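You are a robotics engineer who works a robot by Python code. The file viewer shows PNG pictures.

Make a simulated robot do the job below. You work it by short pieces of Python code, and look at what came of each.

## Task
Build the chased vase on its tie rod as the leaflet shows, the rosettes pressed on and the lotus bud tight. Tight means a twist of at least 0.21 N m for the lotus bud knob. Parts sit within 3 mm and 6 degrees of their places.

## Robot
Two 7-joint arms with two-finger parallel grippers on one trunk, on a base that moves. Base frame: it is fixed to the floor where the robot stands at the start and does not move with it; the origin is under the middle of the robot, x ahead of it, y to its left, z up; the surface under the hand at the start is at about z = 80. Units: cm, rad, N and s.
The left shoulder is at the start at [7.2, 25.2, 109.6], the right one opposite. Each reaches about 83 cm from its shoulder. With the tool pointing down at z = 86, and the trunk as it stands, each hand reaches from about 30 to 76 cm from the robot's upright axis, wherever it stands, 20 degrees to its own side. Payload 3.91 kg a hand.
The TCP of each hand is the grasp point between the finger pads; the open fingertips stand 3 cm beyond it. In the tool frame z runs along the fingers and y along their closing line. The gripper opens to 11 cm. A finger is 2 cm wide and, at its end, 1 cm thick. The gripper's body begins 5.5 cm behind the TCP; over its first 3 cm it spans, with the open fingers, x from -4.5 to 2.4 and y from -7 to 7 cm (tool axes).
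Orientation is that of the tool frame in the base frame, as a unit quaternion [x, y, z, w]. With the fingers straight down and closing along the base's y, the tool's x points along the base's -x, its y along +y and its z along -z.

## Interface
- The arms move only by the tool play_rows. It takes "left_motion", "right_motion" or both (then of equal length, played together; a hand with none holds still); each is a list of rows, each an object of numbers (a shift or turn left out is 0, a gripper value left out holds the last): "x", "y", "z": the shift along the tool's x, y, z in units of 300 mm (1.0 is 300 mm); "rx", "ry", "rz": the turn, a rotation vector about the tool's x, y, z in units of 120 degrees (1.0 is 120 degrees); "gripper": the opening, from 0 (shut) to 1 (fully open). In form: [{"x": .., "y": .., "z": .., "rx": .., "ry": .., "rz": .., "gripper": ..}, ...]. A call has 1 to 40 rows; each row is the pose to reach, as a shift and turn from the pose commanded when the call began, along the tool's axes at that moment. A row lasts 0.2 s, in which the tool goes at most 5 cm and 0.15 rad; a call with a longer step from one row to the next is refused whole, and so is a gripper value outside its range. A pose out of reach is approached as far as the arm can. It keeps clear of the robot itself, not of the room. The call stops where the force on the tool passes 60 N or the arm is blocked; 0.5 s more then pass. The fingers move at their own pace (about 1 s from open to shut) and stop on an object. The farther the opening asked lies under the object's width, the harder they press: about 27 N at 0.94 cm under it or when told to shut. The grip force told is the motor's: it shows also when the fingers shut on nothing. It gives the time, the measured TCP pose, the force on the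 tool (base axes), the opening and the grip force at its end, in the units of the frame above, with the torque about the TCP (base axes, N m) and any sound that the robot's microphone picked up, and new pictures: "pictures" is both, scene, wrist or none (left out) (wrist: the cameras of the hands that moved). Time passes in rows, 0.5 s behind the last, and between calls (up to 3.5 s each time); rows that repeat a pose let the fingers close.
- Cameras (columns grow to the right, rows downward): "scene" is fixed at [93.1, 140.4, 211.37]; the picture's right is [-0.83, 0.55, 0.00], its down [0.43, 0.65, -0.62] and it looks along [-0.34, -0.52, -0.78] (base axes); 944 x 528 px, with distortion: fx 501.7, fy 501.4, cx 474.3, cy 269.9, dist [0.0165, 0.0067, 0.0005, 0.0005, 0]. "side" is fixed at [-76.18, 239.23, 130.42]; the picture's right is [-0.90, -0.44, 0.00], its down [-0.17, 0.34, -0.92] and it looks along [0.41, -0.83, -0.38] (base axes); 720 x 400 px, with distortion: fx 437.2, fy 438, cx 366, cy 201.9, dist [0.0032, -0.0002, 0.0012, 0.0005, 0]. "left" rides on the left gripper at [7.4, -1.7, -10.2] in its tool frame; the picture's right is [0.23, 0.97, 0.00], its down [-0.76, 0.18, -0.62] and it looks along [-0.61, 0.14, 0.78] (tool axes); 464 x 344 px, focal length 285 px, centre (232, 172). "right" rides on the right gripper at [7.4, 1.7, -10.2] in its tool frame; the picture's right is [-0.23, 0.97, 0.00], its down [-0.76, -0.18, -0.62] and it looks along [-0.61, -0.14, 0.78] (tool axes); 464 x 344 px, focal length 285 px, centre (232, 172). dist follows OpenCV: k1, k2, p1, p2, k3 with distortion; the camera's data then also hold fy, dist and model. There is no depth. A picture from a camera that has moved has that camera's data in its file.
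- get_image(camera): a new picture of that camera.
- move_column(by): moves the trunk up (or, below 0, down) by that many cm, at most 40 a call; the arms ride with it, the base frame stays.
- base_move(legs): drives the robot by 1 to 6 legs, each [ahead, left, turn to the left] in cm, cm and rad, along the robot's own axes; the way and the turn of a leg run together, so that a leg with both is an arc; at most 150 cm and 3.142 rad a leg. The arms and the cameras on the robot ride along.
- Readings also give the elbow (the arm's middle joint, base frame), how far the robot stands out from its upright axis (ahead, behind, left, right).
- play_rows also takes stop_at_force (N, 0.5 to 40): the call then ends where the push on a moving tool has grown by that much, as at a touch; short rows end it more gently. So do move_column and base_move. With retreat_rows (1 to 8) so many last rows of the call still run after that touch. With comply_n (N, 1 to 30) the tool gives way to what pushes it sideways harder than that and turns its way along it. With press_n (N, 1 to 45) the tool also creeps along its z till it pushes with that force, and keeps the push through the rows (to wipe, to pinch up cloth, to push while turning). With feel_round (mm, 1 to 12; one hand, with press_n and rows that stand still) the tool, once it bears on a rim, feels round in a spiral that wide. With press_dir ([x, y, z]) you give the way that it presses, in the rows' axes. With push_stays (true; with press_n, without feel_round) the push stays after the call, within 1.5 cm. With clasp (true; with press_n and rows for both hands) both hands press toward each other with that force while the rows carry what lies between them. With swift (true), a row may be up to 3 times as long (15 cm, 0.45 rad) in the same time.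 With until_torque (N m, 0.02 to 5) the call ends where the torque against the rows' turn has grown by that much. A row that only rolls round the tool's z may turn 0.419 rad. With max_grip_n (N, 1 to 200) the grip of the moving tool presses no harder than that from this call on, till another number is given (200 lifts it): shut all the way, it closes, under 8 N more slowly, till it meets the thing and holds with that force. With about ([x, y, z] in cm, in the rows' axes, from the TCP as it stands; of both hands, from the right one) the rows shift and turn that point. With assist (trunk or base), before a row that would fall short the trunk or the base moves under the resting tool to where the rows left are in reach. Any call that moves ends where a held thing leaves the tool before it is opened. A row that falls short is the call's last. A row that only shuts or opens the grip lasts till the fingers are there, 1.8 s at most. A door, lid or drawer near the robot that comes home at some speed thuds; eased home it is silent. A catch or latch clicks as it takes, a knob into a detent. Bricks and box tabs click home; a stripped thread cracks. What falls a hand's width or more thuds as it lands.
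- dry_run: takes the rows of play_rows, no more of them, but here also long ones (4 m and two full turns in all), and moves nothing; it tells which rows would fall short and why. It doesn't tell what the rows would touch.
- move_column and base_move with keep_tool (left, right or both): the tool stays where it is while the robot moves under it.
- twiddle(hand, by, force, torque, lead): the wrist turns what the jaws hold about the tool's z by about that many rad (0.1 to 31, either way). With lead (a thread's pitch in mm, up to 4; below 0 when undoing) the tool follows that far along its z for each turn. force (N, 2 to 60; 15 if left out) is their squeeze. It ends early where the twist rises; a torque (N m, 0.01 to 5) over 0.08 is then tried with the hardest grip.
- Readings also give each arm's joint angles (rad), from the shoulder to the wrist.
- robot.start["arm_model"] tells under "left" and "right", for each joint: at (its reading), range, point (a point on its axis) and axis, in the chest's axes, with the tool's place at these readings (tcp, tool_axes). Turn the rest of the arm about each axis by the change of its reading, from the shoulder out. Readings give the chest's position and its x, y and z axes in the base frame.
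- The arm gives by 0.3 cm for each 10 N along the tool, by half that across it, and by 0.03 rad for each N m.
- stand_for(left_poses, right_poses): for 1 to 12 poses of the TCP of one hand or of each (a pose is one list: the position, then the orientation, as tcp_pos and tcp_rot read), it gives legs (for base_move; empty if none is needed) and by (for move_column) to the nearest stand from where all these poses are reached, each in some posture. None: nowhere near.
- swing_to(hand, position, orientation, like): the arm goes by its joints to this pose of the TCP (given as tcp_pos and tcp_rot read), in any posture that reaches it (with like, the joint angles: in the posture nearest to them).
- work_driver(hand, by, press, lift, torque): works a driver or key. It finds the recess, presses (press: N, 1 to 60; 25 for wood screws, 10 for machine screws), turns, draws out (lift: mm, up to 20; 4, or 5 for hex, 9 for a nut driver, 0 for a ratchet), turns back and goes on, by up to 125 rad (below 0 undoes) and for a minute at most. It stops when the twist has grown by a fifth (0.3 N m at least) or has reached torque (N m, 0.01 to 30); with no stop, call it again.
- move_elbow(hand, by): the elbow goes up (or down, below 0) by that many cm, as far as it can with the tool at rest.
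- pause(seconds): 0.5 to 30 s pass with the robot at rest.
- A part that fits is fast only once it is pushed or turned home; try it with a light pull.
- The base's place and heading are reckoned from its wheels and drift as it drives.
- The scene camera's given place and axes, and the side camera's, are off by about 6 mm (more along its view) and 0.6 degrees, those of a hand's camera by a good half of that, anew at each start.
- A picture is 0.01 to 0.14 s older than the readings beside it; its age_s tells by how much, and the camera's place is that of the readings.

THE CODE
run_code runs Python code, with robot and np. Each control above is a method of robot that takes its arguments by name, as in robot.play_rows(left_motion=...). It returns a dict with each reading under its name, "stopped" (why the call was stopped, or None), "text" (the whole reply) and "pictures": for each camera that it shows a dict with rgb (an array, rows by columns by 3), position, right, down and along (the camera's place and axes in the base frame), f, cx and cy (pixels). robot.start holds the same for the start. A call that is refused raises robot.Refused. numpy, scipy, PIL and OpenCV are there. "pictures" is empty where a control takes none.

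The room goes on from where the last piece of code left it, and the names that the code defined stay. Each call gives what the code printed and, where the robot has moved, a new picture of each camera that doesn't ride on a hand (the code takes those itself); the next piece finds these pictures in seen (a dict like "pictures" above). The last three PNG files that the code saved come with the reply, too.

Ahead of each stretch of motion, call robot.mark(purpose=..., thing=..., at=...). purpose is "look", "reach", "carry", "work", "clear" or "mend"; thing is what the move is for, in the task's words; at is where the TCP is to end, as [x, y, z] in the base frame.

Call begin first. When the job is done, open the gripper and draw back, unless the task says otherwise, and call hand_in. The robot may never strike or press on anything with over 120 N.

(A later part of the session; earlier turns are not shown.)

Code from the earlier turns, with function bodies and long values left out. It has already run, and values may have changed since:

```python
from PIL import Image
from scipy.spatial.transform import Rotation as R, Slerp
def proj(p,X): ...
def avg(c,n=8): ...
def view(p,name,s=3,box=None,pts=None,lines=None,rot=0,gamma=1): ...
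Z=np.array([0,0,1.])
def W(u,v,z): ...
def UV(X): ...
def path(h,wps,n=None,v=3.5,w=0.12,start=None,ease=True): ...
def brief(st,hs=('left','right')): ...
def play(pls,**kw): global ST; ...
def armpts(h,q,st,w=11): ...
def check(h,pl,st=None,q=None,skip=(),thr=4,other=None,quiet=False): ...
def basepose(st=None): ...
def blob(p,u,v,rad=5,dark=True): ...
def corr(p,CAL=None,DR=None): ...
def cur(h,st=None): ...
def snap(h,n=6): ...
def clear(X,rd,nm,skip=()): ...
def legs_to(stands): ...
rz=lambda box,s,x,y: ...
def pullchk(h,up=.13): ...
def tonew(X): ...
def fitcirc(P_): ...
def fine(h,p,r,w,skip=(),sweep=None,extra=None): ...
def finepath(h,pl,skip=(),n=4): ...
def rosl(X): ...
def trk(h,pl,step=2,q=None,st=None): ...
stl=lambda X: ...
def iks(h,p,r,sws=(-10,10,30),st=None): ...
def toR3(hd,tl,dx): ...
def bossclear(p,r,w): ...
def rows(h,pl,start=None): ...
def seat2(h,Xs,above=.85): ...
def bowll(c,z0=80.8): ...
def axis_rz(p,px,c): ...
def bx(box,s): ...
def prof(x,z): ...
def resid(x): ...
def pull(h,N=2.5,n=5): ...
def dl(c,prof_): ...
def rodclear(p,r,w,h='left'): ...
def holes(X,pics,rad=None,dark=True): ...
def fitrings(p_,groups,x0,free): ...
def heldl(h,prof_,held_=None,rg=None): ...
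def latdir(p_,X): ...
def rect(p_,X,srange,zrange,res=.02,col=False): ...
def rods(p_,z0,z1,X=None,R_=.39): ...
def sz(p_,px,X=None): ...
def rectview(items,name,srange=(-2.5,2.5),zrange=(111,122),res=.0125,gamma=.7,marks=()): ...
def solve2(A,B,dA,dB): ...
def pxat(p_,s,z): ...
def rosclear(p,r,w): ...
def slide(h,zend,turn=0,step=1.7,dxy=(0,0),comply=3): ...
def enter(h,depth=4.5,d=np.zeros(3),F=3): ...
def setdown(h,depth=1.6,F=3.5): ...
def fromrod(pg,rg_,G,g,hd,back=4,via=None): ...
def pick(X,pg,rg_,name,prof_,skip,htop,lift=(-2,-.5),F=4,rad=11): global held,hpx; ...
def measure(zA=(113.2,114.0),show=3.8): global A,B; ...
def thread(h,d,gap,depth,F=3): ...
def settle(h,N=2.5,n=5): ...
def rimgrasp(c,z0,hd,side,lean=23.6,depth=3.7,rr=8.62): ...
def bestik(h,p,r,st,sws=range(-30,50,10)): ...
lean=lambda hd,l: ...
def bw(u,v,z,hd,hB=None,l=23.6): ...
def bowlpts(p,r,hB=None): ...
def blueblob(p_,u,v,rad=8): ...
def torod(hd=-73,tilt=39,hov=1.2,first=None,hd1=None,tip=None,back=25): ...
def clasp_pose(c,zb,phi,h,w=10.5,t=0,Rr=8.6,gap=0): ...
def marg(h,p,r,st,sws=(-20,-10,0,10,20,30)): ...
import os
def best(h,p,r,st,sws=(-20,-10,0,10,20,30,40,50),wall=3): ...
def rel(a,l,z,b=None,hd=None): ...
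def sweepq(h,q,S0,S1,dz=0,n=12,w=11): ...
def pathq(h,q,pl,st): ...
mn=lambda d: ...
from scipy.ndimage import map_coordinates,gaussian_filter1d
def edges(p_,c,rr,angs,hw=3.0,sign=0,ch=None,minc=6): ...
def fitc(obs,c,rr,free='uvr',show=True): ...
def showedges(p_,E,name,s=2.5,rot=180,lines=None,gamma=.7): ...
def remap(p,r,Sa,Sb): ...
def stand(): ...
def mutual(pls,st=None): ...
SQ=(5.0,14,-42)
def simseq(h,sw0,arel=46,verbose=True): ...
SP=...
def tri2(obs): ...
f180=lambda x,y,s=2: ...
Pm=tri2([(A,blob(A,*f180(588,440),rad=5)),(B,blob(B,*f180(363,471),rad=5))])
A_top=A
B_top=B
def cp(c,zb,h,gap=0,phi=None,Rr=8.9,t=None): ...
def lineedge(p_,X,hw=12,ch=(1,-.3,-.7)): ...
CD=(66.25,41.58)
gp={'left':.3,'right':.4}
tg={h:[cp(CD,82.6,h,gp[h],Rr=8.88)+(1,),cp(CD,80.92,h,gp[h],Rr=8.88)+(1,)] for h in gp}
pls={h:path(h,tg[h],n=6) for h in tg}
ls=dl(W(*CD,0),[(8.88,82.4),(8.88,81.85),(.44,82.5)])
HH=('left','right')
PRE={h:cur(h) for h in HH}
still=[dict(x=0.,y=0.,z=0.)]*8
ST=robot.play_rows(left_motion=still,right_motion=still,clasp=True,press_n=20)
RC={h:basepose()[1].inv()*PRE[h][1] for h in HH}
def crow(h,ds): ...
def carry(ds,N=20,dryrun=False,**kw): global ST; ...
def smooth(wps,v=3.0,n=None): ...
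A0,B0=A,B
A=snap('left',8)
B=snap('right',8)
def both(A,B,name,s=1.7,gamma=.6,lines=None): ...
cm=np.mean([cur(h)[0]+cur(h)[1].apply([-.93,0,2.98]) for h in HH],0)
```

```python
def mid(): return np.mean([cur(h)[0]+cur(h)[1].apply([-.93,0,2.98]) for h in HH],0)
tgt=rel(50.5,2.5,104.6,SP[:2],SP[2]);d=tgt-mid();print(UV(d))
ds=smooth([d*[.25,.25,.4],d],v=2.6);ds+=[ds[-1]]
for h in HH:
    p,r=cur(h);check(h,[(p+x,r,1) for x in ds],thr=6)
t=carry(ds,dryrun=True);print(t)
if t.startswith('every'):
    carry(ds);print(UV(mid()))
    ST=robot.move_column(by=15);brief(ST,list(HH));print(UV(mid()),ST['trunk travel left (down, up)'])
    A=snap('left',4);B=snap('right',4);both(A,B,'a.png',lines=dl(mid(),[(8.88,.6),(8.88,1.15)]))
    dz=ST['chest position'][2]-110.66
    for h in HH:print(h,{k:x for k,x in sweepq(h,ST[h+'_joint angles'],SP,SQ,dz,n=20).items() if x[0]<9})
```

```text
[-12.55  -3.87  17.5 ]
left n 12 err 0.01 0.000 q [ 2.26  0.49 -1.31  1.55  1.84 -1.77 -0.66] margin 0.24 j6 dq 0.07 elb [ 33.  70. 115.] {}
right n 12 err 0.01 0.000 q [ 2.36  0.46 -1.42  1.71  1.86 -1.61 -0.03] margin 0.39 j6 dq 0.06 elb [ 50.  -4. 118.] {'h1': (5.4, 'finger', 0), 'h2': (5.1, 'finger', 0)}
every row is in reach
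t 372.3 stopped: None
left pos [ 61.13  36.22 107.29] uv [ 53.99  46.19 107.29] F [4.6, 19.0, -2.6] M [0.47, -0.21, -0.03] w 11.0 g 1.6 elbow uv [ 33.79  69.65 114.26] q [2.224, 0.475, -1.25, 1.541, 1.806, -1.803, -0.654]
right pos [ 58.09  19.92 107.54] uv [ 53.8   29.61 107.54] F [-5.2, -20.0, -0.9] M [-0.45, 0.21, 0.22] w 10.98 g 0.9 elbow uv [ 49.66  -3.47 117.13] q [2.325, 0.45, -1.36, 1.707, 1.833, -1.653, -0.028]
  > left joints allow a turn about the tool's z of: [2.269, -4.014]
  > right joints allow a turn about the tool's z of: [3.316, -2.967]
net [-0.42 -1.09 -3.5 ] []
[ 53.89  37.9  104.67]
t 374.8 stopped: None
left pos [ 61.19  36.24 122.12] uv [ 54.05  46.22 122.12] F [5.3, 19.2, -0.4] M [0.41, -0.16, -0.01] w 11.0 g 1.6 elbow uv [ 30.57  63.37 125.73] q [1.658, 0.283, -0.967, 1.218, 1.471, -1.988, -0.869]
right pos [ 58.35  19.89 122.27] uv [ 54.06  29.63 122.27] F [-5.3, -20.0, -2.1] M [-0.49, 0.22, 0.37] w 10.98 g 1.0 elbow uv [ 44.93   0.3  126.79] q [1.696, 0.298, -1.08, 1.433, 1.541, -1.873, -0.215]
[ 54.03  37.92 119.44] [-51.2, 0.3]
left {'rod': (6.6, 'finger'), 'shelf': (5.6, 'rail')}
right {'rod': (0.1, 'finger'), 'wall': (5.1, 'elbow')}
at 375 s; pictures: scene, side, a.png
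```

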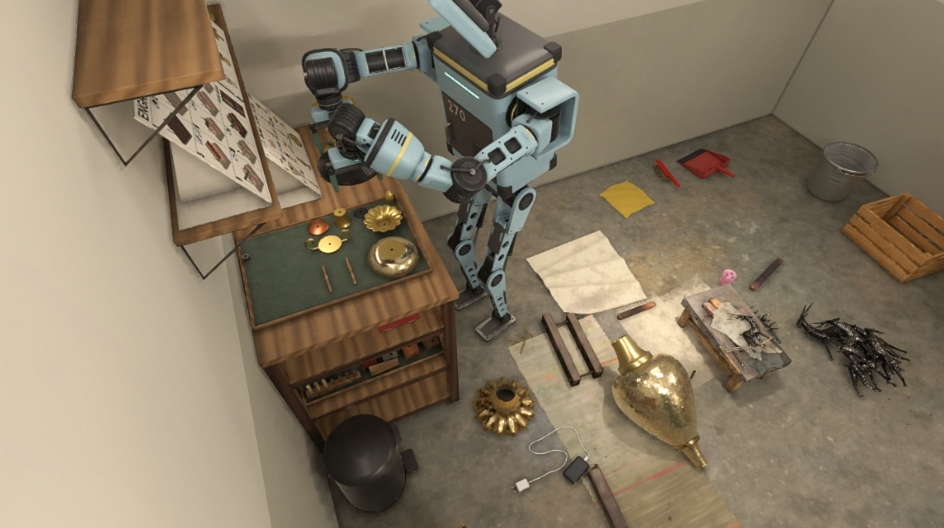

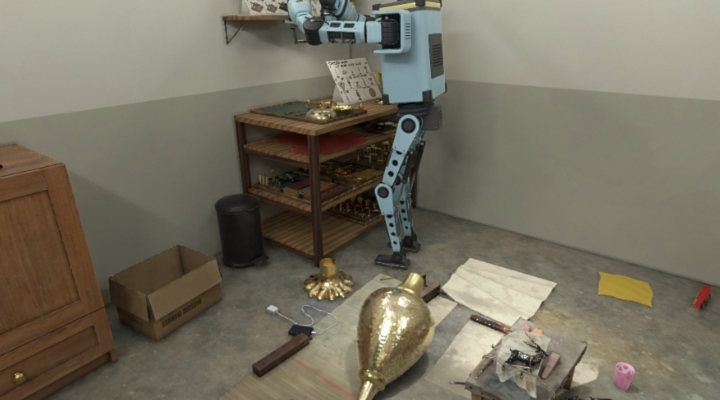

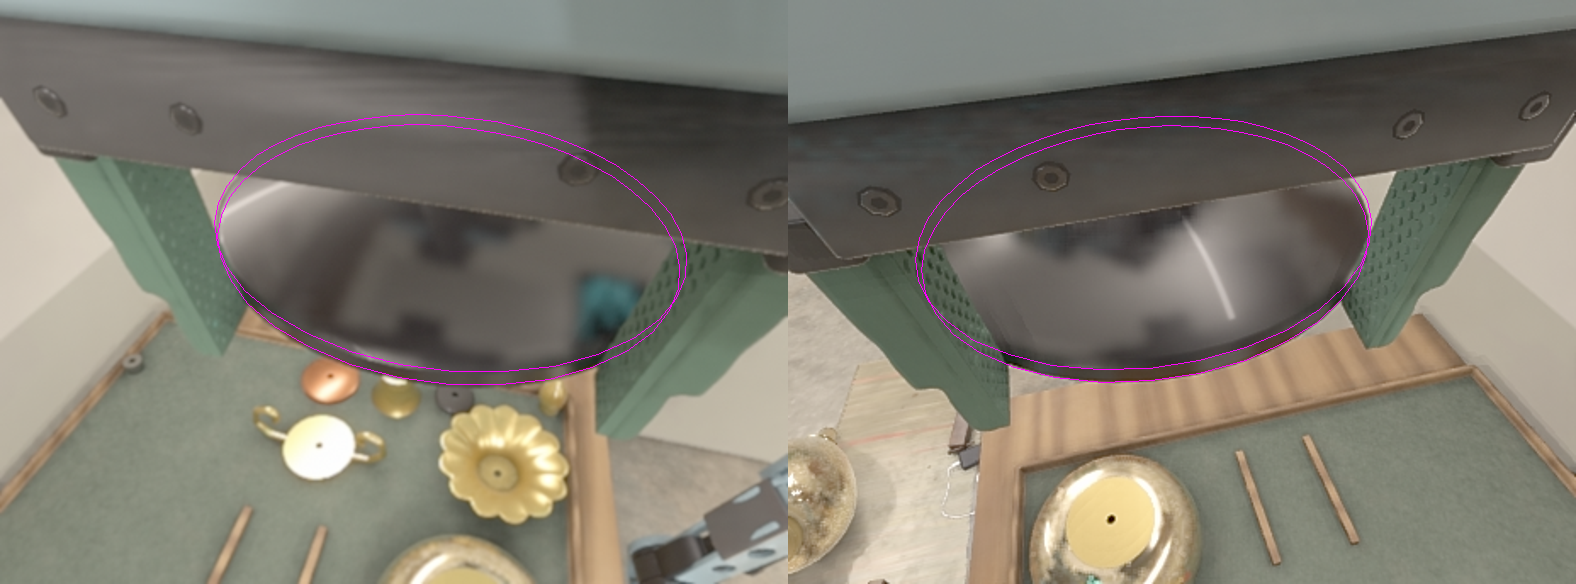

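```python
def realst(Sb,Sa=None):
    Sa=Sa or stand();p,Rz=remap(np.array(ST['chest position']),R.identity(),Sa,Sb);return {'chest position':p,'chest axes':Rz.apply(np.array(ST['chest axes']))}
def sweepr(Sb,n=20,thr=9):
    Sa=stand()
    for h in HH:
        res={}
        for s in np.linspace(0,1,n+1):
            for k,x in clear(*armpts(h,ST[h+'_joint angles'],realst(np.array(Sa)+s*(np.array(Sb)-Sa)),ST[h+'_gripper_width'])).items():
                if k not in res or x[0]<res[k][0]:res[k]=x
        print(h,{k:x for k,x in res.items() if x[0]<thr})
for SQ in [(5.0,14,-42),(5.0,13,-41),(4.8,12,-40)]:
    print(SQ);sweepr(SQ);st=realst(SQ);m_,_=remap(mid(),R.identity(),stand(),SQ);d=W(48.1,-22.15,116.2)-m_;print(UV(m_),UV(d))
    for h in HH:
        p,r=remap(*cur(h),stand(),SQ);pl=[(p+x,r,1) for x in smooth([d*[1,1,0],d])];q,c,m,e=pathq(h,ST[h+'_joint angles'],pl,st);print(h,q.round(2),m,e,c['wall'],c['shelf'])
```

```text
(5.0, 14, -42)
left {'rod': (8.1, 'finger'), 'shelf': (6.5, 'rail')}
right {'rod': (4.4, 'finger'), 'wall': (6.3, 'elbow')}
[ 44.25 -17.95 119.53] [ 3.85 -4.2  -3.33]
left [ 1.69  0.16 -1.03  0.87  1.38 -1.89 -1.1 ] 0.07773821123096902 0.014417184355247905 (21.8, 'finger') (9.4, 'cam')
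right [ 1.68  0.24 -1.13  1.19  1.46 -1.8  -0.41] 0.16169654468659855 0.02578945762654823 (6.5, 'elbow') (27.1, 'rail')
(5.0, 13, -41)
left {'rod': (8.5, 'finger'), 'shelf': (6.5, 'rail')}
right {'rod': (4.3, 'finger'), 'wall': (5.3, 'elbow')}
[ 44.8  -18.26 119.53] [ 3.3  -3.89 -3.33]
left [ 1.68  0.18 -1.03  0.92  1.39 -1.89 -1.07] 0.07645418441311014 0.016148203601182565 (22.0, 'finger') (9.6, 'cam')
right [ 1.67  0.26 -1.12  1.23  1.47 -1.8  -0.39] 0.1602788737952865 0.01566796162016162 (5.6, 'elbow') (26.9, 'rail')
(4.8, 12, -40)
left {'rod': (8.7, 'finger'), 'shelf': (6.6, 'rail')}
right {'rod': (4.3, 'finger'), 'wall': (4.4, 'elbow')}
[ 45.14 -18.56 119.53] [ 2.96 -3.59 -3.33]
left [ 1.67  0.19 -1.02  0.96  1.39 -1.9  -1.04] 0.07196212635089139 0.014522812505436716 (22.2, 'finger') (9.8, 'cam')
right [ 1.67  0.27 -1.12  1.26  1.47 -1.81 -0.37] 0.1580152268242081 0.02993053824688865 (4.6, 'elbow') (26.7, 'rail')
at 375 s; pictures: none, as the robot has not moved
```

```python
SQ=(4.0,13.0,-41)
ST=robot.base_move(legs=legs_to([SQ]));brief(ST,list(HH));SQ=stand();print(SQ)
A=snap('left',12);B=snap('right',12);print(UV(mid()))
rodl=[np.array([W(48.09,-22.1,z) for z in (94,116.4)])]
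ls=dl(mid(),[(8.88,.6),(8.88,1.15)])+dl(W(48.1,-22.15,0),[(8.58,100.2)])
view(A,'a.png',2.5,rot=180,gamma=.7,lines=ls);view(B,'b.png',2.5,rot=180,gamma=.7,lines=ls)
```

```text
t 387.1 stopped: None
left pos [ 47.13 -21.65 122.33] uv [ 50.15 -13.22 122.33] F [17.5, 6.6, -2.3] M [0.09, -0.47, -0.05] w 11.0 g 1.7 elbow uv [ 49.8   15.65 126.31] q [1.658, 0.284, -0.965, 1.223, 1.471, -1.988, -0.866]
right pos [ 32.31 -29.14 122.61] uv [ 36.84 -23.15 122.61] F [-18.7, -6.7, -1.1] M [-0.07, 0.41, 0.36] w 10.98 g 1.2 elbow uv [  7.6  -32.83 127.19] q [1.698, 0.3, -1.079, 1.436, 1.541, -1.871, -0.213]
(np.float64(4.052660421065437), np.float64(12.898842719853967), -40.80676486907785)
[ 43.52 -18.14 119.7 ]
at 388 s; pictures: scene, side, a.png, b.png
```

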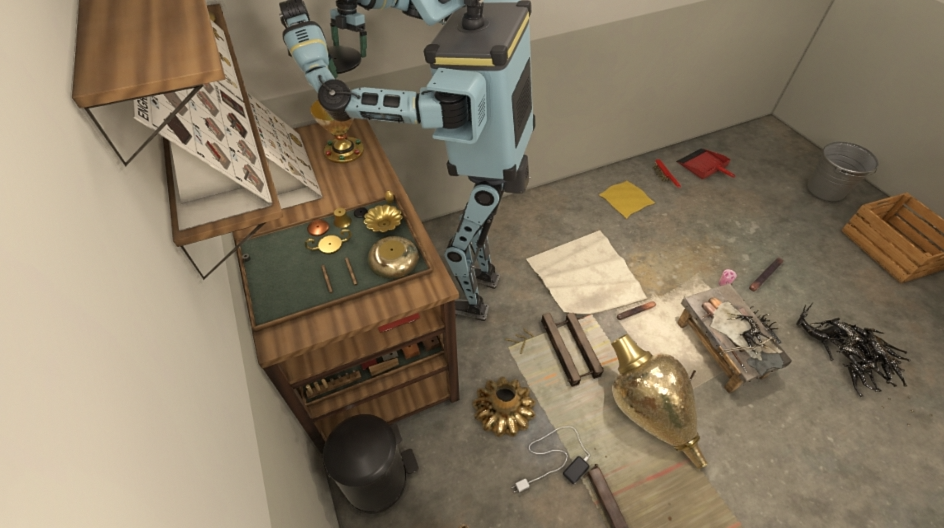

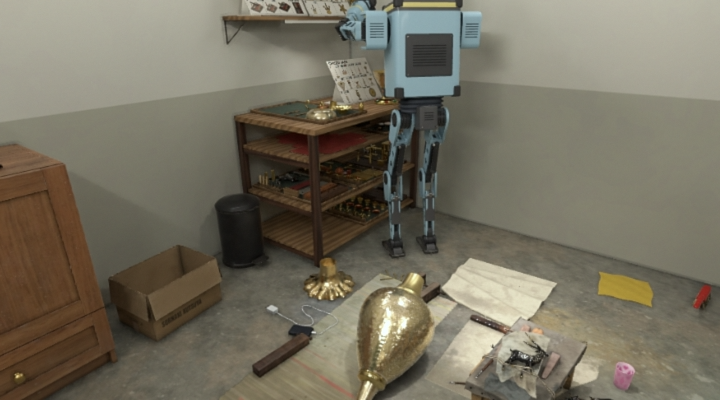

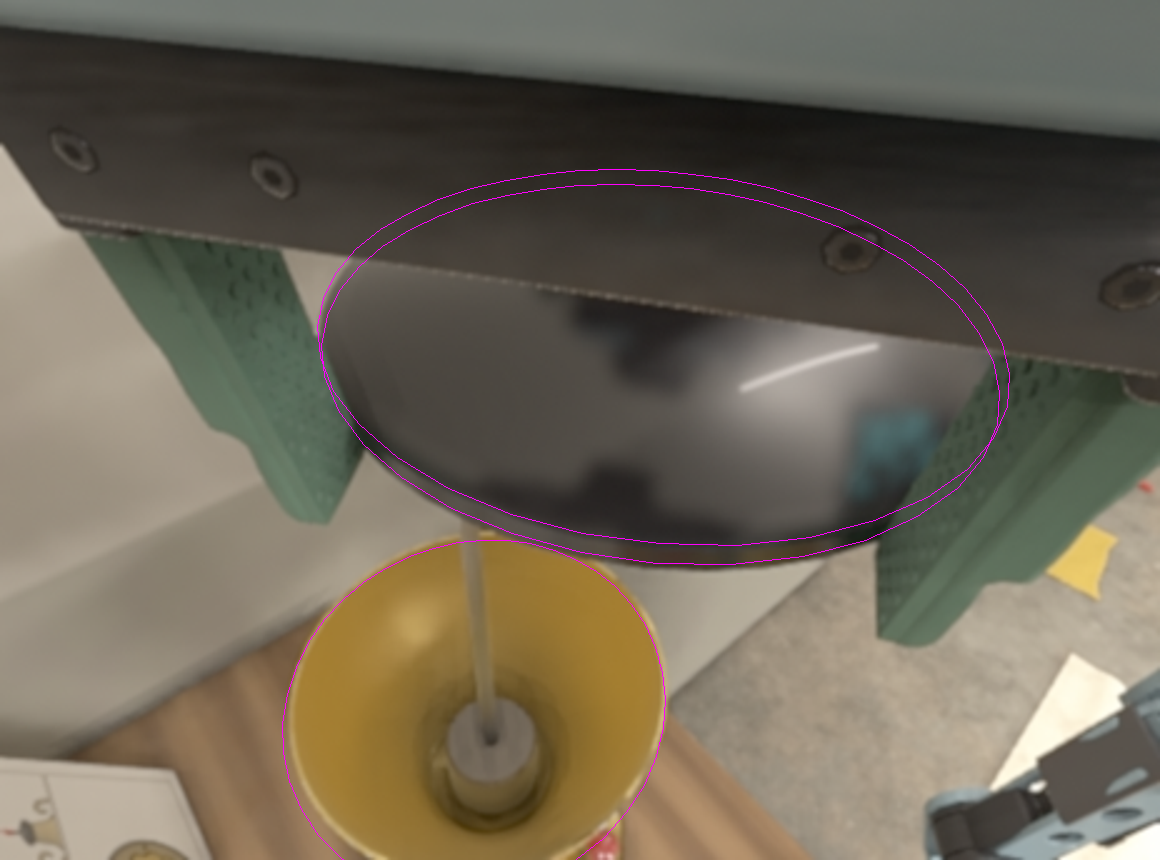

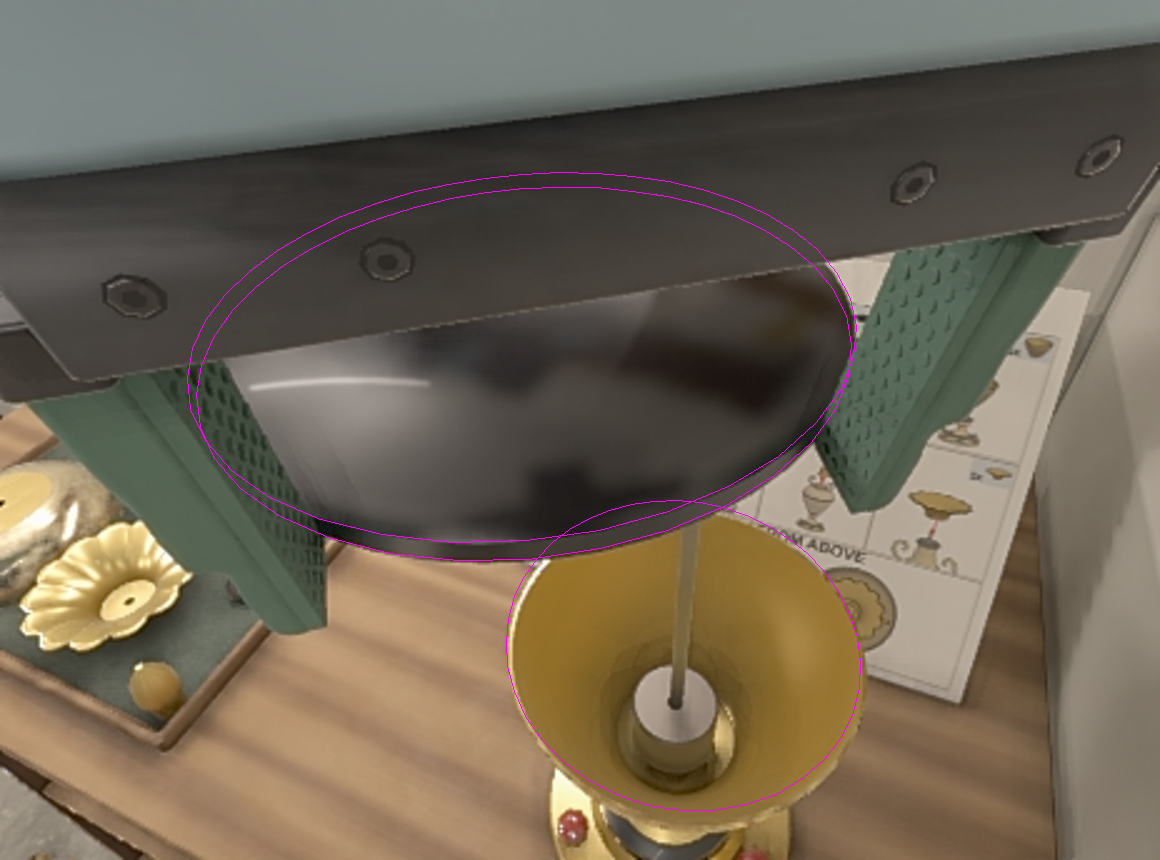

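```python
def rodoff(p_,X0,z0,z1,hw=1.2,ch=(-.6,0,1)):
    """lateral offset of the rod from the vertical through X0, by symmetry of the profile"""
    d=X0-p_['position'];d[2]=0;d/=np.linalg.norm(d);e=np.cross(d,Z);im=np.asarray(p_['rgb'],float)@np.array(ch)
    s=np.arange(-hw,hw+.001,.01);v=np.mean([map_coordinates(im,proj(p_,(X0*[1,1,0]+z*Z)+s[:,None]*e)[:,::-1].T,order=1) for z in np.linspace(z0,z1,15)],0)
    g=gaussian_filter1d(v,4,order=1);sc=np.abs(g[:-72])+np.abs(g[72:]);sc=np.where(g[:-72]*g[72:]<0,sc,0);i=sc.argmax()
    pk=lambda j:(lambda a,b:(s[a:b]*g[a:b]**4).sum()/(g[a:b]**4).sum())(max(j-14,0),j+15)
    l,r_=pk(i),pk(i+72);return (l+r_)/2,(r_-l)/2,e
def rodxy(A,B,X0,z0,z1,**k):
    a=rodoff(A,X0,z0,z1,**k);b=rodoff(B,X0,z0,z1,**k);x=np.linalg.solve(np.array([a[2][:2],b[2][:2]]),[a[0],b[0]]);P=X0*[1,1,0]+[x[0],x[1],(z0+z1)/2]
    print('rod',UV(P),np.round([a[0],a[1],b[0],b[1]],3));return P
X0=W(48.0,-22.3,0)
for z in (96,99,102,105,108):rodxy(A,B,X0,z,z+2.5)
Pc=tri2([(A,blob(A,*f180(490,740,2.5),rad=4)),(B,blob(B,*f180(676,704,2.5),rad=4))])
cb=W(48.0,-22.3,100.2)
EA=edges(A,cb,8.58,range(-180,180,4),hw=3.5,sign=1,ch=[-.7,0,1],minc=3);EB=edges(B,cb,8.58,range(-180,180,4),hw=3.5,sign=1,ch=[-.7,0,1],minc=3)
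fitc([(A,EA),(B,EB)],cb,8.58,'uvzr')
def discedges(A,B,c,rr=8.88,dz=.0,span=38,phi=None,**k):
    phi=np.degrees(np.arctan2(*UV(cur('left')[0]-cur('right')[0])[1::-1]))
    return [(A,edges(A,c,rr,np.arange(phi-span,phi+span+1,2),**k)),(B,edges(B,c,rr,np.arange(phi+180-span,phi+180+span+1,2),**k))]
m=mid();ob=discedges(A,B,m+.55*Z,hw=3.5,sign=1,span=33,minc=4);cD,rD=fitc(ob,m+.55*Z,8.88,'uvz');print(UV(m),UV(cD-m))
showedges(A,EA+ob[0][1],'a.png');showedges(B,EB+ob[1][1],'b.png')
```

```text
rod [ 48.11 -22.99  97.25] [-0.43  0.38  0.7   0.37]
rod [ 47.63 -22.45 100.25] [0.25 0.39 0.06 0.41]
rod [ 47.64 -22.45 103.25] [0.25 0.38 0.06 0.4 ]
rod [ 47.63 -22.46 106.25] [0.25 0.37 0.07 0.41]
rod [ 47.15 -23.32 109.25] [0.26 0.38 0.79 0.32]
tri [ 47.67 -22.37  93.82] [[0.1, 0.1], [0.1, -0.0]] [[47.66, -22.36], [47.68, -22.39]]
{'u': 47.663, 'v': -22.538, 'z': 100.174, 'r': 8.438} n 122 med 0.22 p90 0.70
{'u': 43.555, 'v': -18.146, 'z': 120.185, 'r': 8.88} n 68 med 0.18 p90 0.43
[ 43.52 -18.14 119.7 ] [ 0.04 -0.    0.48]
at 388 s; pictures: a.png, b.png
```

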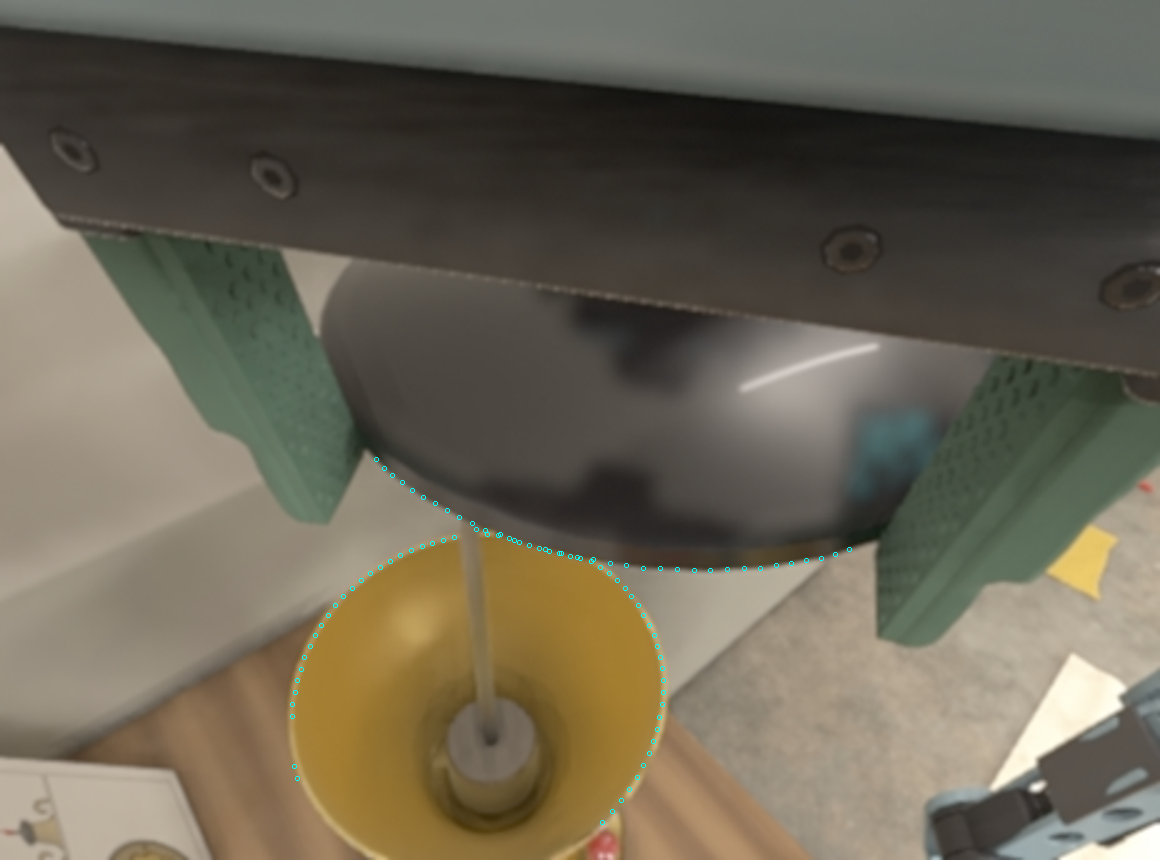

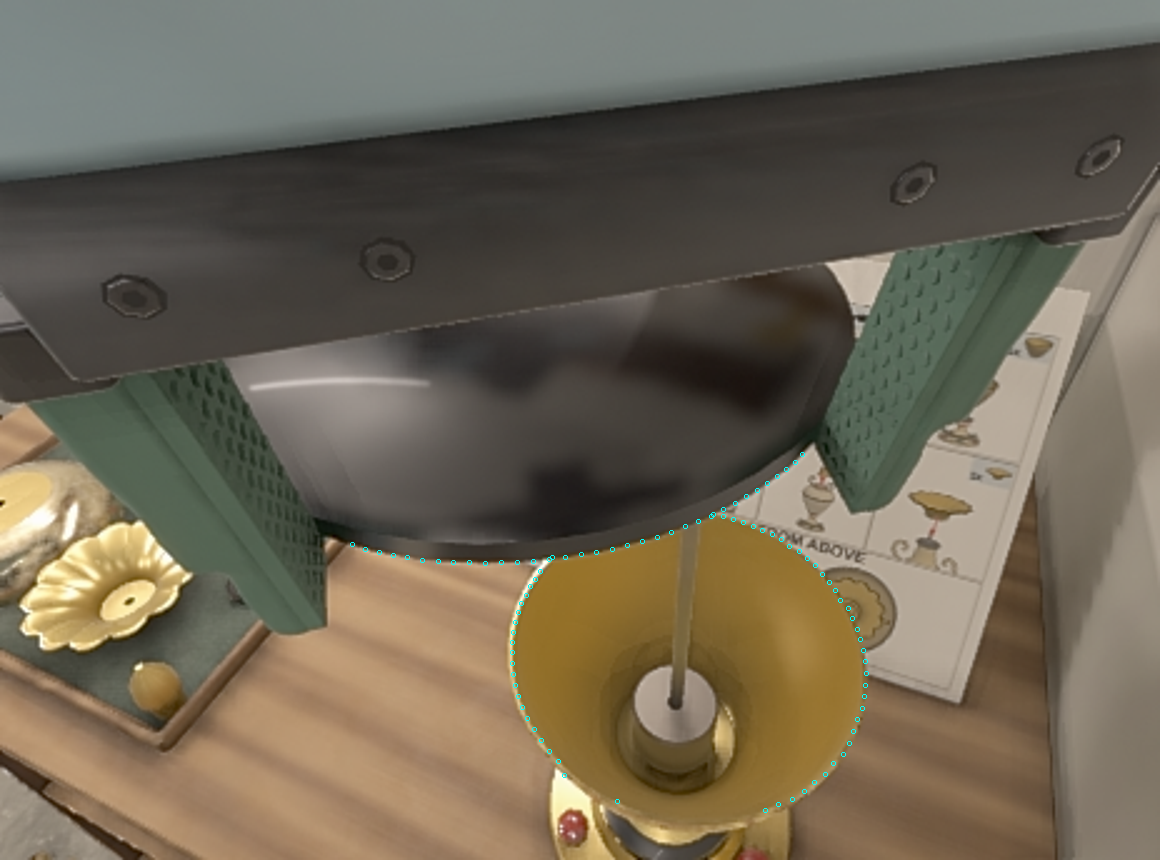

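```python
RODN=W(47.62,-22.48,116.4)
def disccen(): return mid()+W(.02,0,.5)
d=RODN+.75*Z-disccen();ds=smooth([d*[.75,.75,.55],d],v=1.2);ds+=[ds[-1]]*3;print(len(ds))
t=carry(ds,dryrun=True);print(t)
def align(A,B,zs=(100,102.5,105),zb=.5,rr=8.88):
    m=mid();o=[]
    for p_ in (A,B):
        v=[rodoff(p_,RODN,z,z+2) for z in zs];o.append(np.median([x[0] for x in v]));print(p_['hand'],np.round([x[0] for x in v],3),np.round([x[1] for x in v],2),'e',UV(v[0][2]).round(2))
    Pc=tri2([(p_,blob(p_,*proj(p_,RODN*[1,1,0]+93.85*Z)[0],rad=4)) for p_ in (A,B)])
    cb=RODN*[1,1,0]+100.2*Z
    fitc([(p_,edges(p_,cb,8.44,range(-180,180,4),hw=2.5,sign=1,ch=[-.7,0,1],minc=3)) for p_ in (A,B)],cb,8.44,'uvzr')
    ob=discedges(A,B,m+zb*Z,rr,hw=3.5,sign=1,span=33,minc=4);cD,_=fitc(ob,m+zb*Z,rr,'uvz')
    for x in ob:fitc([x],m+zb*Z,rr,'uvz')
    print('mid',UV(m),[UV(cur(h)[0]+cur(h)[1].apply([-.93,0,2.98])).round(2).tolist() for h in HH]);return ob
if t.startswith('every'):
    carry(ds);A=snap('left',14);B=snap('right',14);ob=align(A,B)
    both(A,B,'a.png',lines=[np.array([RODN*[1,1,0]+z*Z for z in (94,116.4)])])
    S=avg('scene',12);S['hand']='scene';S=corr(S);view(S,'b.png',8,box=(270,10,400,130),gamma=.6)
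```

```text
11
every row is in reach
t 389.9 stopped: None
left pos [ 50.53 -26.5  119.27] uv [ 54.33 -17.42 119.27] F [18.7, 7.2, -2.5] M [0.12, -0.44, -0.06] w 11.0 g 1.9 elbow uv [ 47.6   11.98 127.15] q [1.698, 0.147, -1.025, 0.838, 1.37, -1.888, -1.119]
right pos [ 35.88 -33.97 119.53] uv [ 41.19 -27.3  119.53] F [-17.9, -6.6, -0.3] M [-0.13, 0.45, 0.44] w 10.98 g 1.1 elbow uv [  9.62 -31.47 126.5 ] q [1.688, 0.23, -1.119, 1.168, 1.456, -1.806, -0.428]
  > left joints allow a turn about the tool's z of: [1.745, -4.014]
  > right joints allow a turn about the tool's z of: [3.491, -2.443]
net [ 0.68  0.73 -2.8 ] ['left_mean force: [18.95, 6.64, -1.74]', 'right_mean force: [-19.13, -6.72, -1.53]']
left [0.09 0.08 0.08] [0.39 0.38 0.4 ] e [-0.66  0.75  0.  ]
right [-0.07 -0.07 -0.05] [0.4 0.4 0.4] e [ 0.5  -0.87  0.  ]
tri [ 47.71 -22.27  94.06] [[-0.1, -0.0], [-0.1, 0.0]] [[47.72, -22.28], [47.71, -22.27]]
{'u': 47.705, 'v': -22.439, 'z': 100.315, 'r': 8.376} n 110 med 0.30 p90 0.99
{'u': 47.798, 'v': -22.326, 'z': 117.21, 'r': 8.88} n 68 med 0.18 p90 0.64
{'u': 47.6, 'v': -22.448, 'z': 116.908, 'r': 8.88} n 34 med 0.07 p90 0.24
{'u': 47.9, 'v': -22.336, 'z': 117.109, 'r': 8.88} n 34 med 0.12 p90 0.24
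mid [ 47.72 -22.35 116.63] [[53.16, -18.31, 116.54], [42.29, -26.39, 116.73]]
at 390 s; pictures: scene, side, a.png, b.png
```

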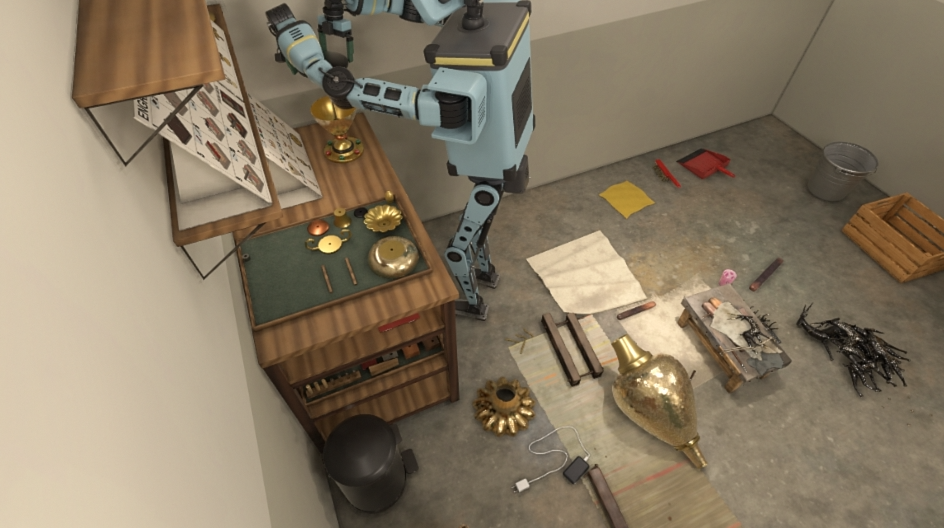

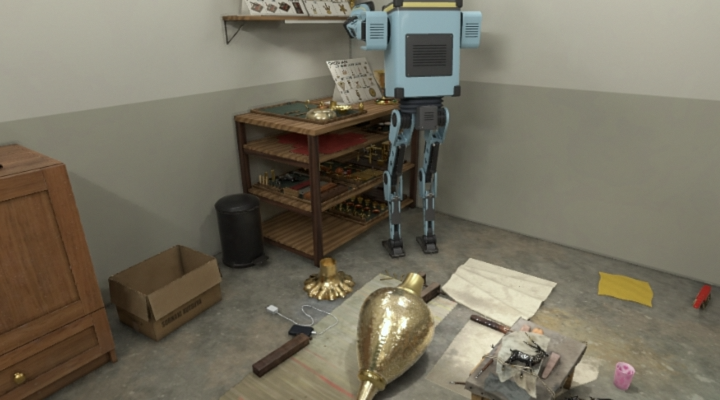

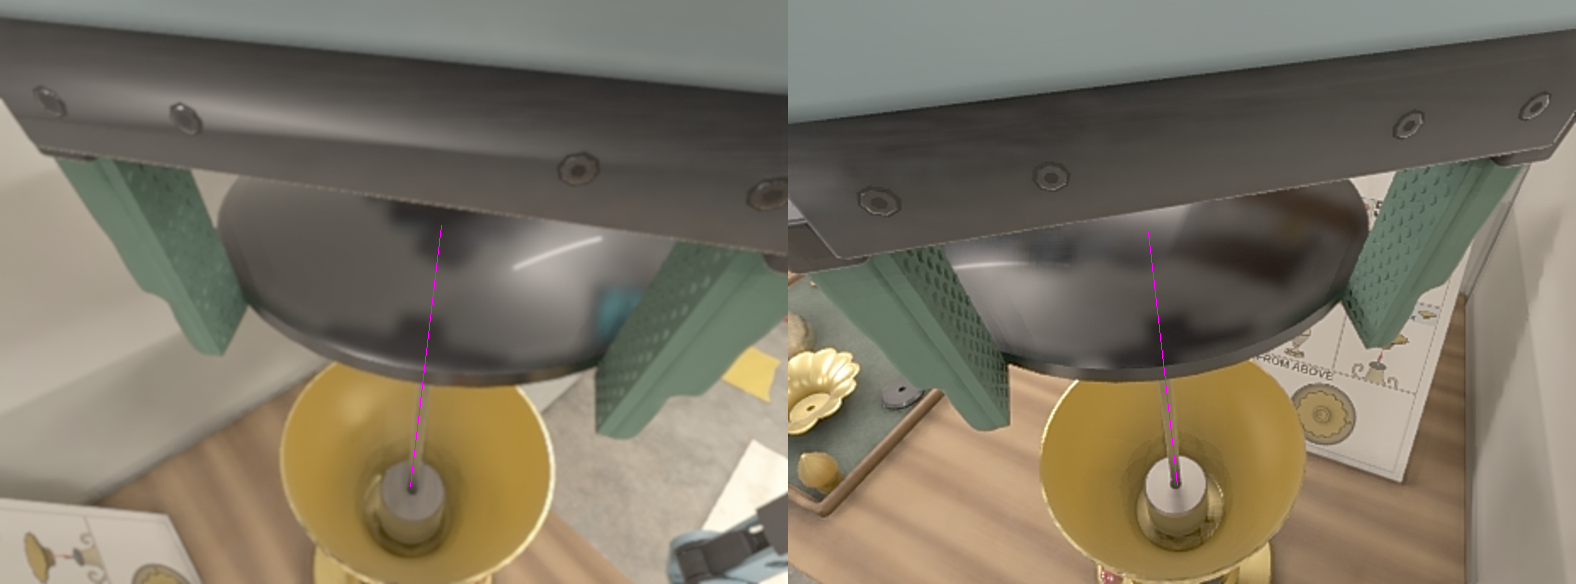

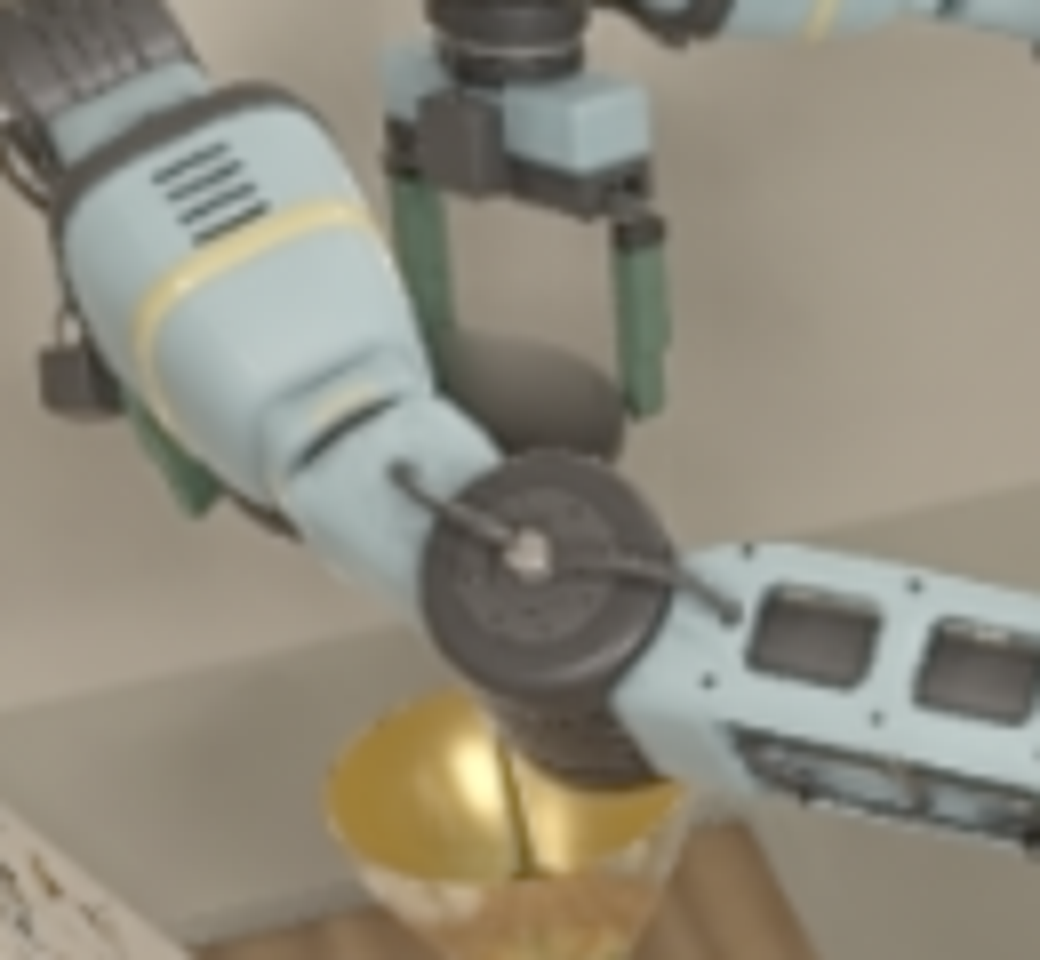

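```python
RODN=W(47.67,-22.36,116.4)
dxy=W(-.05,0,0)
ds=[dxy-z*Z for z in [.2,.4,.55,.7,.85,1.0,1.15,1.3,1.5,1.75,2.05,2.4,2.8,3.2,3.2,3.2]]
carry(ds,stop_at_force=2.5);A=snap('left',10);B=snap('right',10);ob=align(A,B,zs=(99,101,103))
both(A,B,'a.png',lines=[np.array([RODN*[1,1,0]+z*Z for z in (94,100)])])
```

```text
t 393.3 stopped: None
left pos [ 50.59 -26.48 116.08] uv [ 54.39 -17.39 116.08] F [18.7, 6.3, -1.3] M [0.16, -0.42, -0.04] w 11.0 g 1.4 elbow uv [ 47.82  12.55 124.77] q [1.635, 0.168, -1.03, 0.89, 1.349, -1.85, -1.107]
right pos [ 35.63 -33.87 116.2 ] uv [ 40.92 -27.24 116.2 ] F [-17.4, -6.1, -1.9] M [-0.18, 0.48, 0.42] w 10.98 g 1.0 elbow uv [  9.26 -31.95 124.27] q [1.628, 0.25, -1.131, 1.21, 1.426, -1.766, -0.422]
  > left joints allow a turn about the tool's z of: [1.92, -4.189]
  > right joints allow a turn about the tool's z of: [3.491, -2.443]
net [ 1.25  0.42 -3.2 ] ['left_mean force: [19.14, 7.06, -1.49]', 'right_mean force: [-19.22, -7.07, -1.53]']
left [-0.01 -0.01  0.74] [0.39 0.37 0.35] e [-0.66  0.75  0.  ]
right [-0.11 -0.11  0.15] [0.41 0.4  0.34] e [ 0.5  -0.87  0.  ]
tri [ 47.7  -22.24  93.87] [[-0.7, -0.2], [-0.7, 0.2]] [[47.75, -22.31], [47.65, -22.17]]
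{'u': 47.743, 'v': -22.421, 'z': 100.247, 'r': 8.397} n 98 med 0.54 p90 1.78
{'u': 47.683, 'v': -22.35, 'z': 113.923, 'r': 8.88} n 68 med 0.20 p90 0.59
{'u': 47.636, 'v': -22.455, 'z': 113.792, 'r': 8.88} n 34 med 0.12 p90 0.19
{'u': 47.68, 'v': -22.295, 'z': 113.887, 'r': 8.88} n 34 med 0.14 p90 0.29
mid [ 47.63 -22.34 113.45] [[53.18, -18.32, 113.4], [42.08, -26.35, 113.5]]
at 393 s; pictures: scene, side, a.png
```

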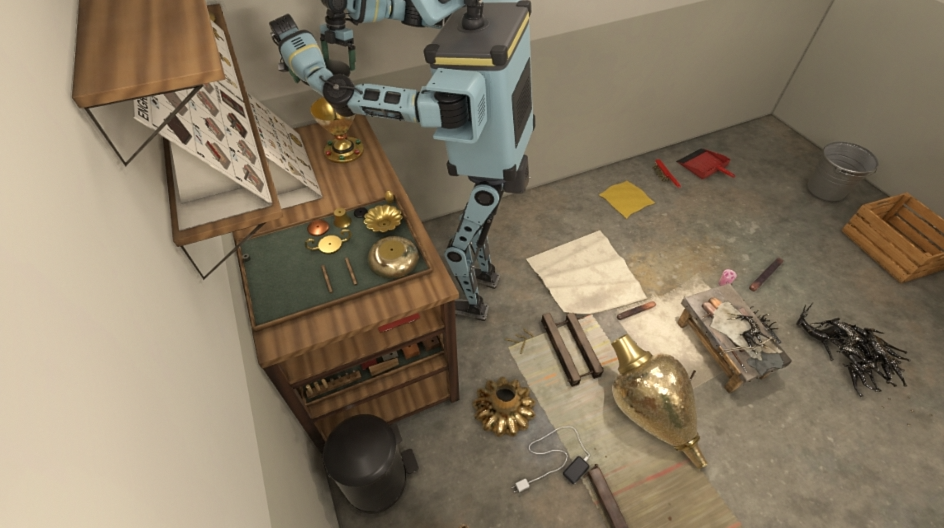

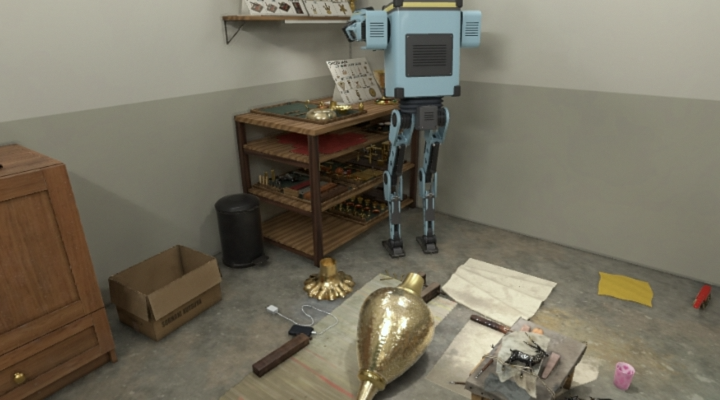

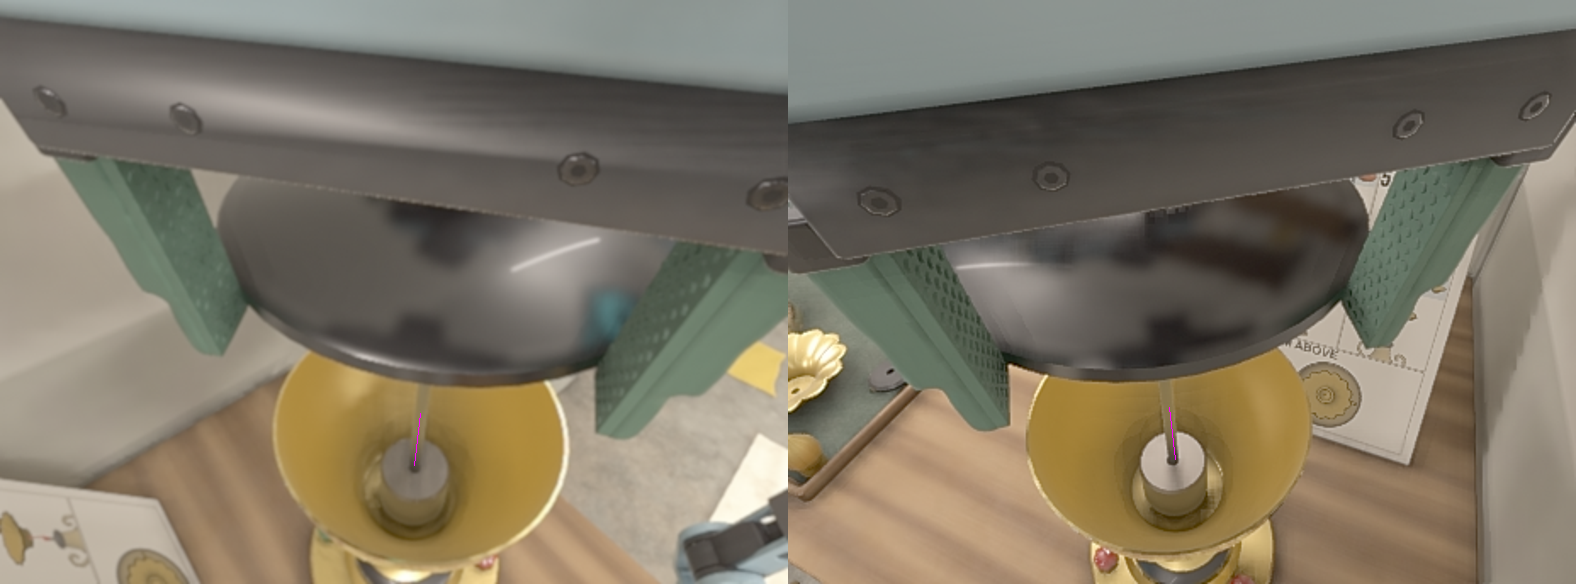

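```python
zs=[.4,1.0]+list(np.arange(1.9,12.2,1.0))+[12.5,12.9,13.15,13.35,13.5,13.65,13.8,13.95,14.05,14.05,14.05]
ds=[W(.03,.03,0)*z/14-z*Z for z in zs];print(carry(ds,dryrun=True))
carry(ds,stop_at_force=3);A=snap('left',8);B=snap('right',8);print(UV(mid()))
both(A,B,'a.png',lines=dl(RODN*[1,1,0],[(8.88,100.2)]))
```

```text
every row is in reach
t 399.9 stopped: stopped in row 20 (right hand): the force on the tool changed by as much as was asked; the commanded pose now lies on the row's line, as far along as the tool got
left pos [ 50.6  -26.55 102.79] uv [ 54.41 -17.46 102.79] F [1.7, 0.4, 0.2] M [0.0, -0.04, -0.03] w 10.96 g 0.3 elbow uv [ 47.53  13.77 117.8 ] q [1.415, 0.19, -1.073, 0.929, 1.246, -1.663, -1.152]
right pos [ 35.73 -33.83 102.73] uv [ 41.01 -27.18 102.73] F [-1.2, -1.1, 0.0] M [-0.03, 0.05, 0.08] w 10.96 g 0.3 elbow uv [  7.63 -31.65 117.55] q [1.408, 0.274, -1.201, 1.239, 1.288, -1.578, -0.457]
  > left joints allow a turn about the tool's z of: [1.745, -4.538]
  > right joints allow a turn about the tool's z of: [3.84, -2.443]
  > stopped in row 20 (right hand): the force on the tool changed by as much as was asked; the commanded pose now lies on the row's line, as far along as the tool got
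net [ 0.61 -0.6   0.2 ] []
[ 47.71 -22.35  99.97]
at 400 s; pictures: scene, side, a.png
```

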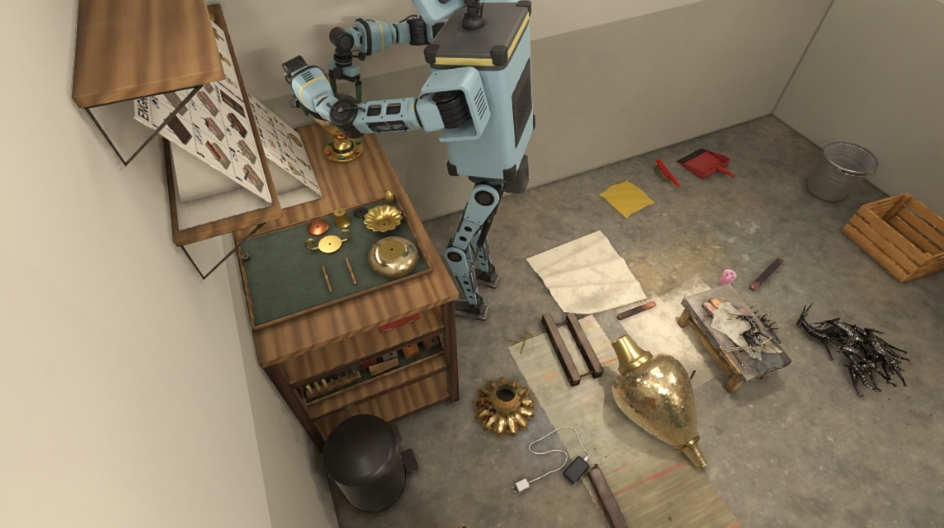

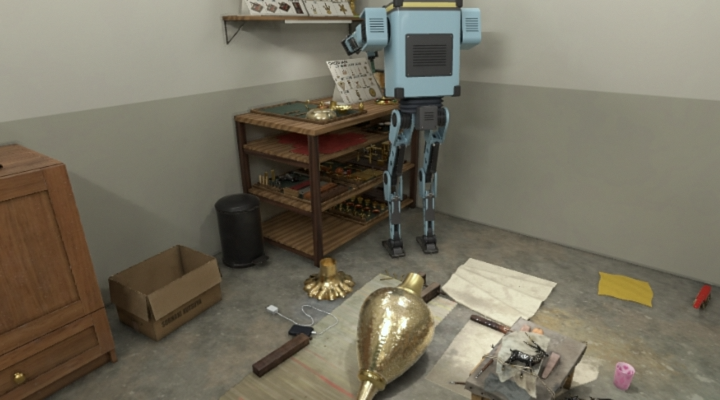

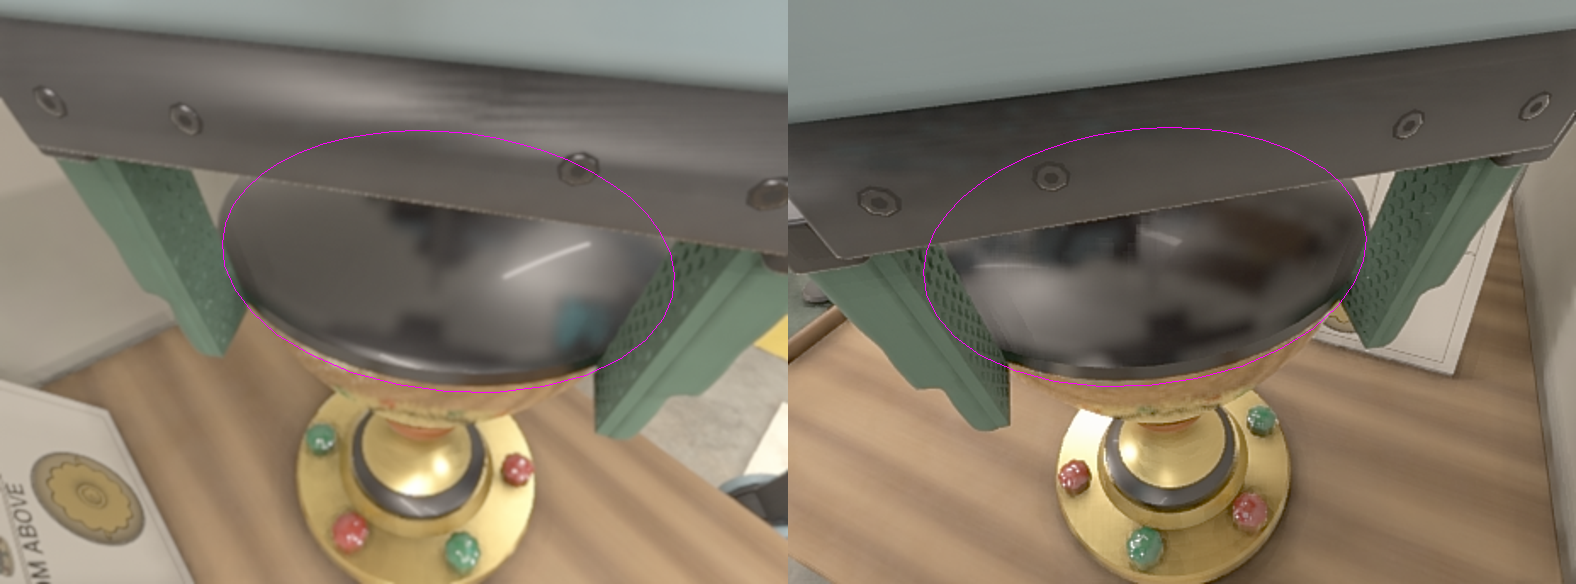

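```python
c0=Pm*[1,1,0]
lsd=dl(c0,[(8.7,80.8),(8.7,82),(4.3,85.24)])
view(A_top,'a.png',5,box=(464-375,344-320,464-215,344-170),rot=180,gamma=.6,lines=lsd)
view(B_top,'b.png',5,box=(464-265,344-335,464-105,344-180),rot=180,gamma=.6,lines=lsd)
view(B0,'c.png',6,box=(464-110,344-260,464,344-140),rot=180,gamma=.6,lines=dl(c0,[(8.7,80.8),(8.7,82)]))
```

```text
at 400 s; pictures: a.png, b.png, c.png
```

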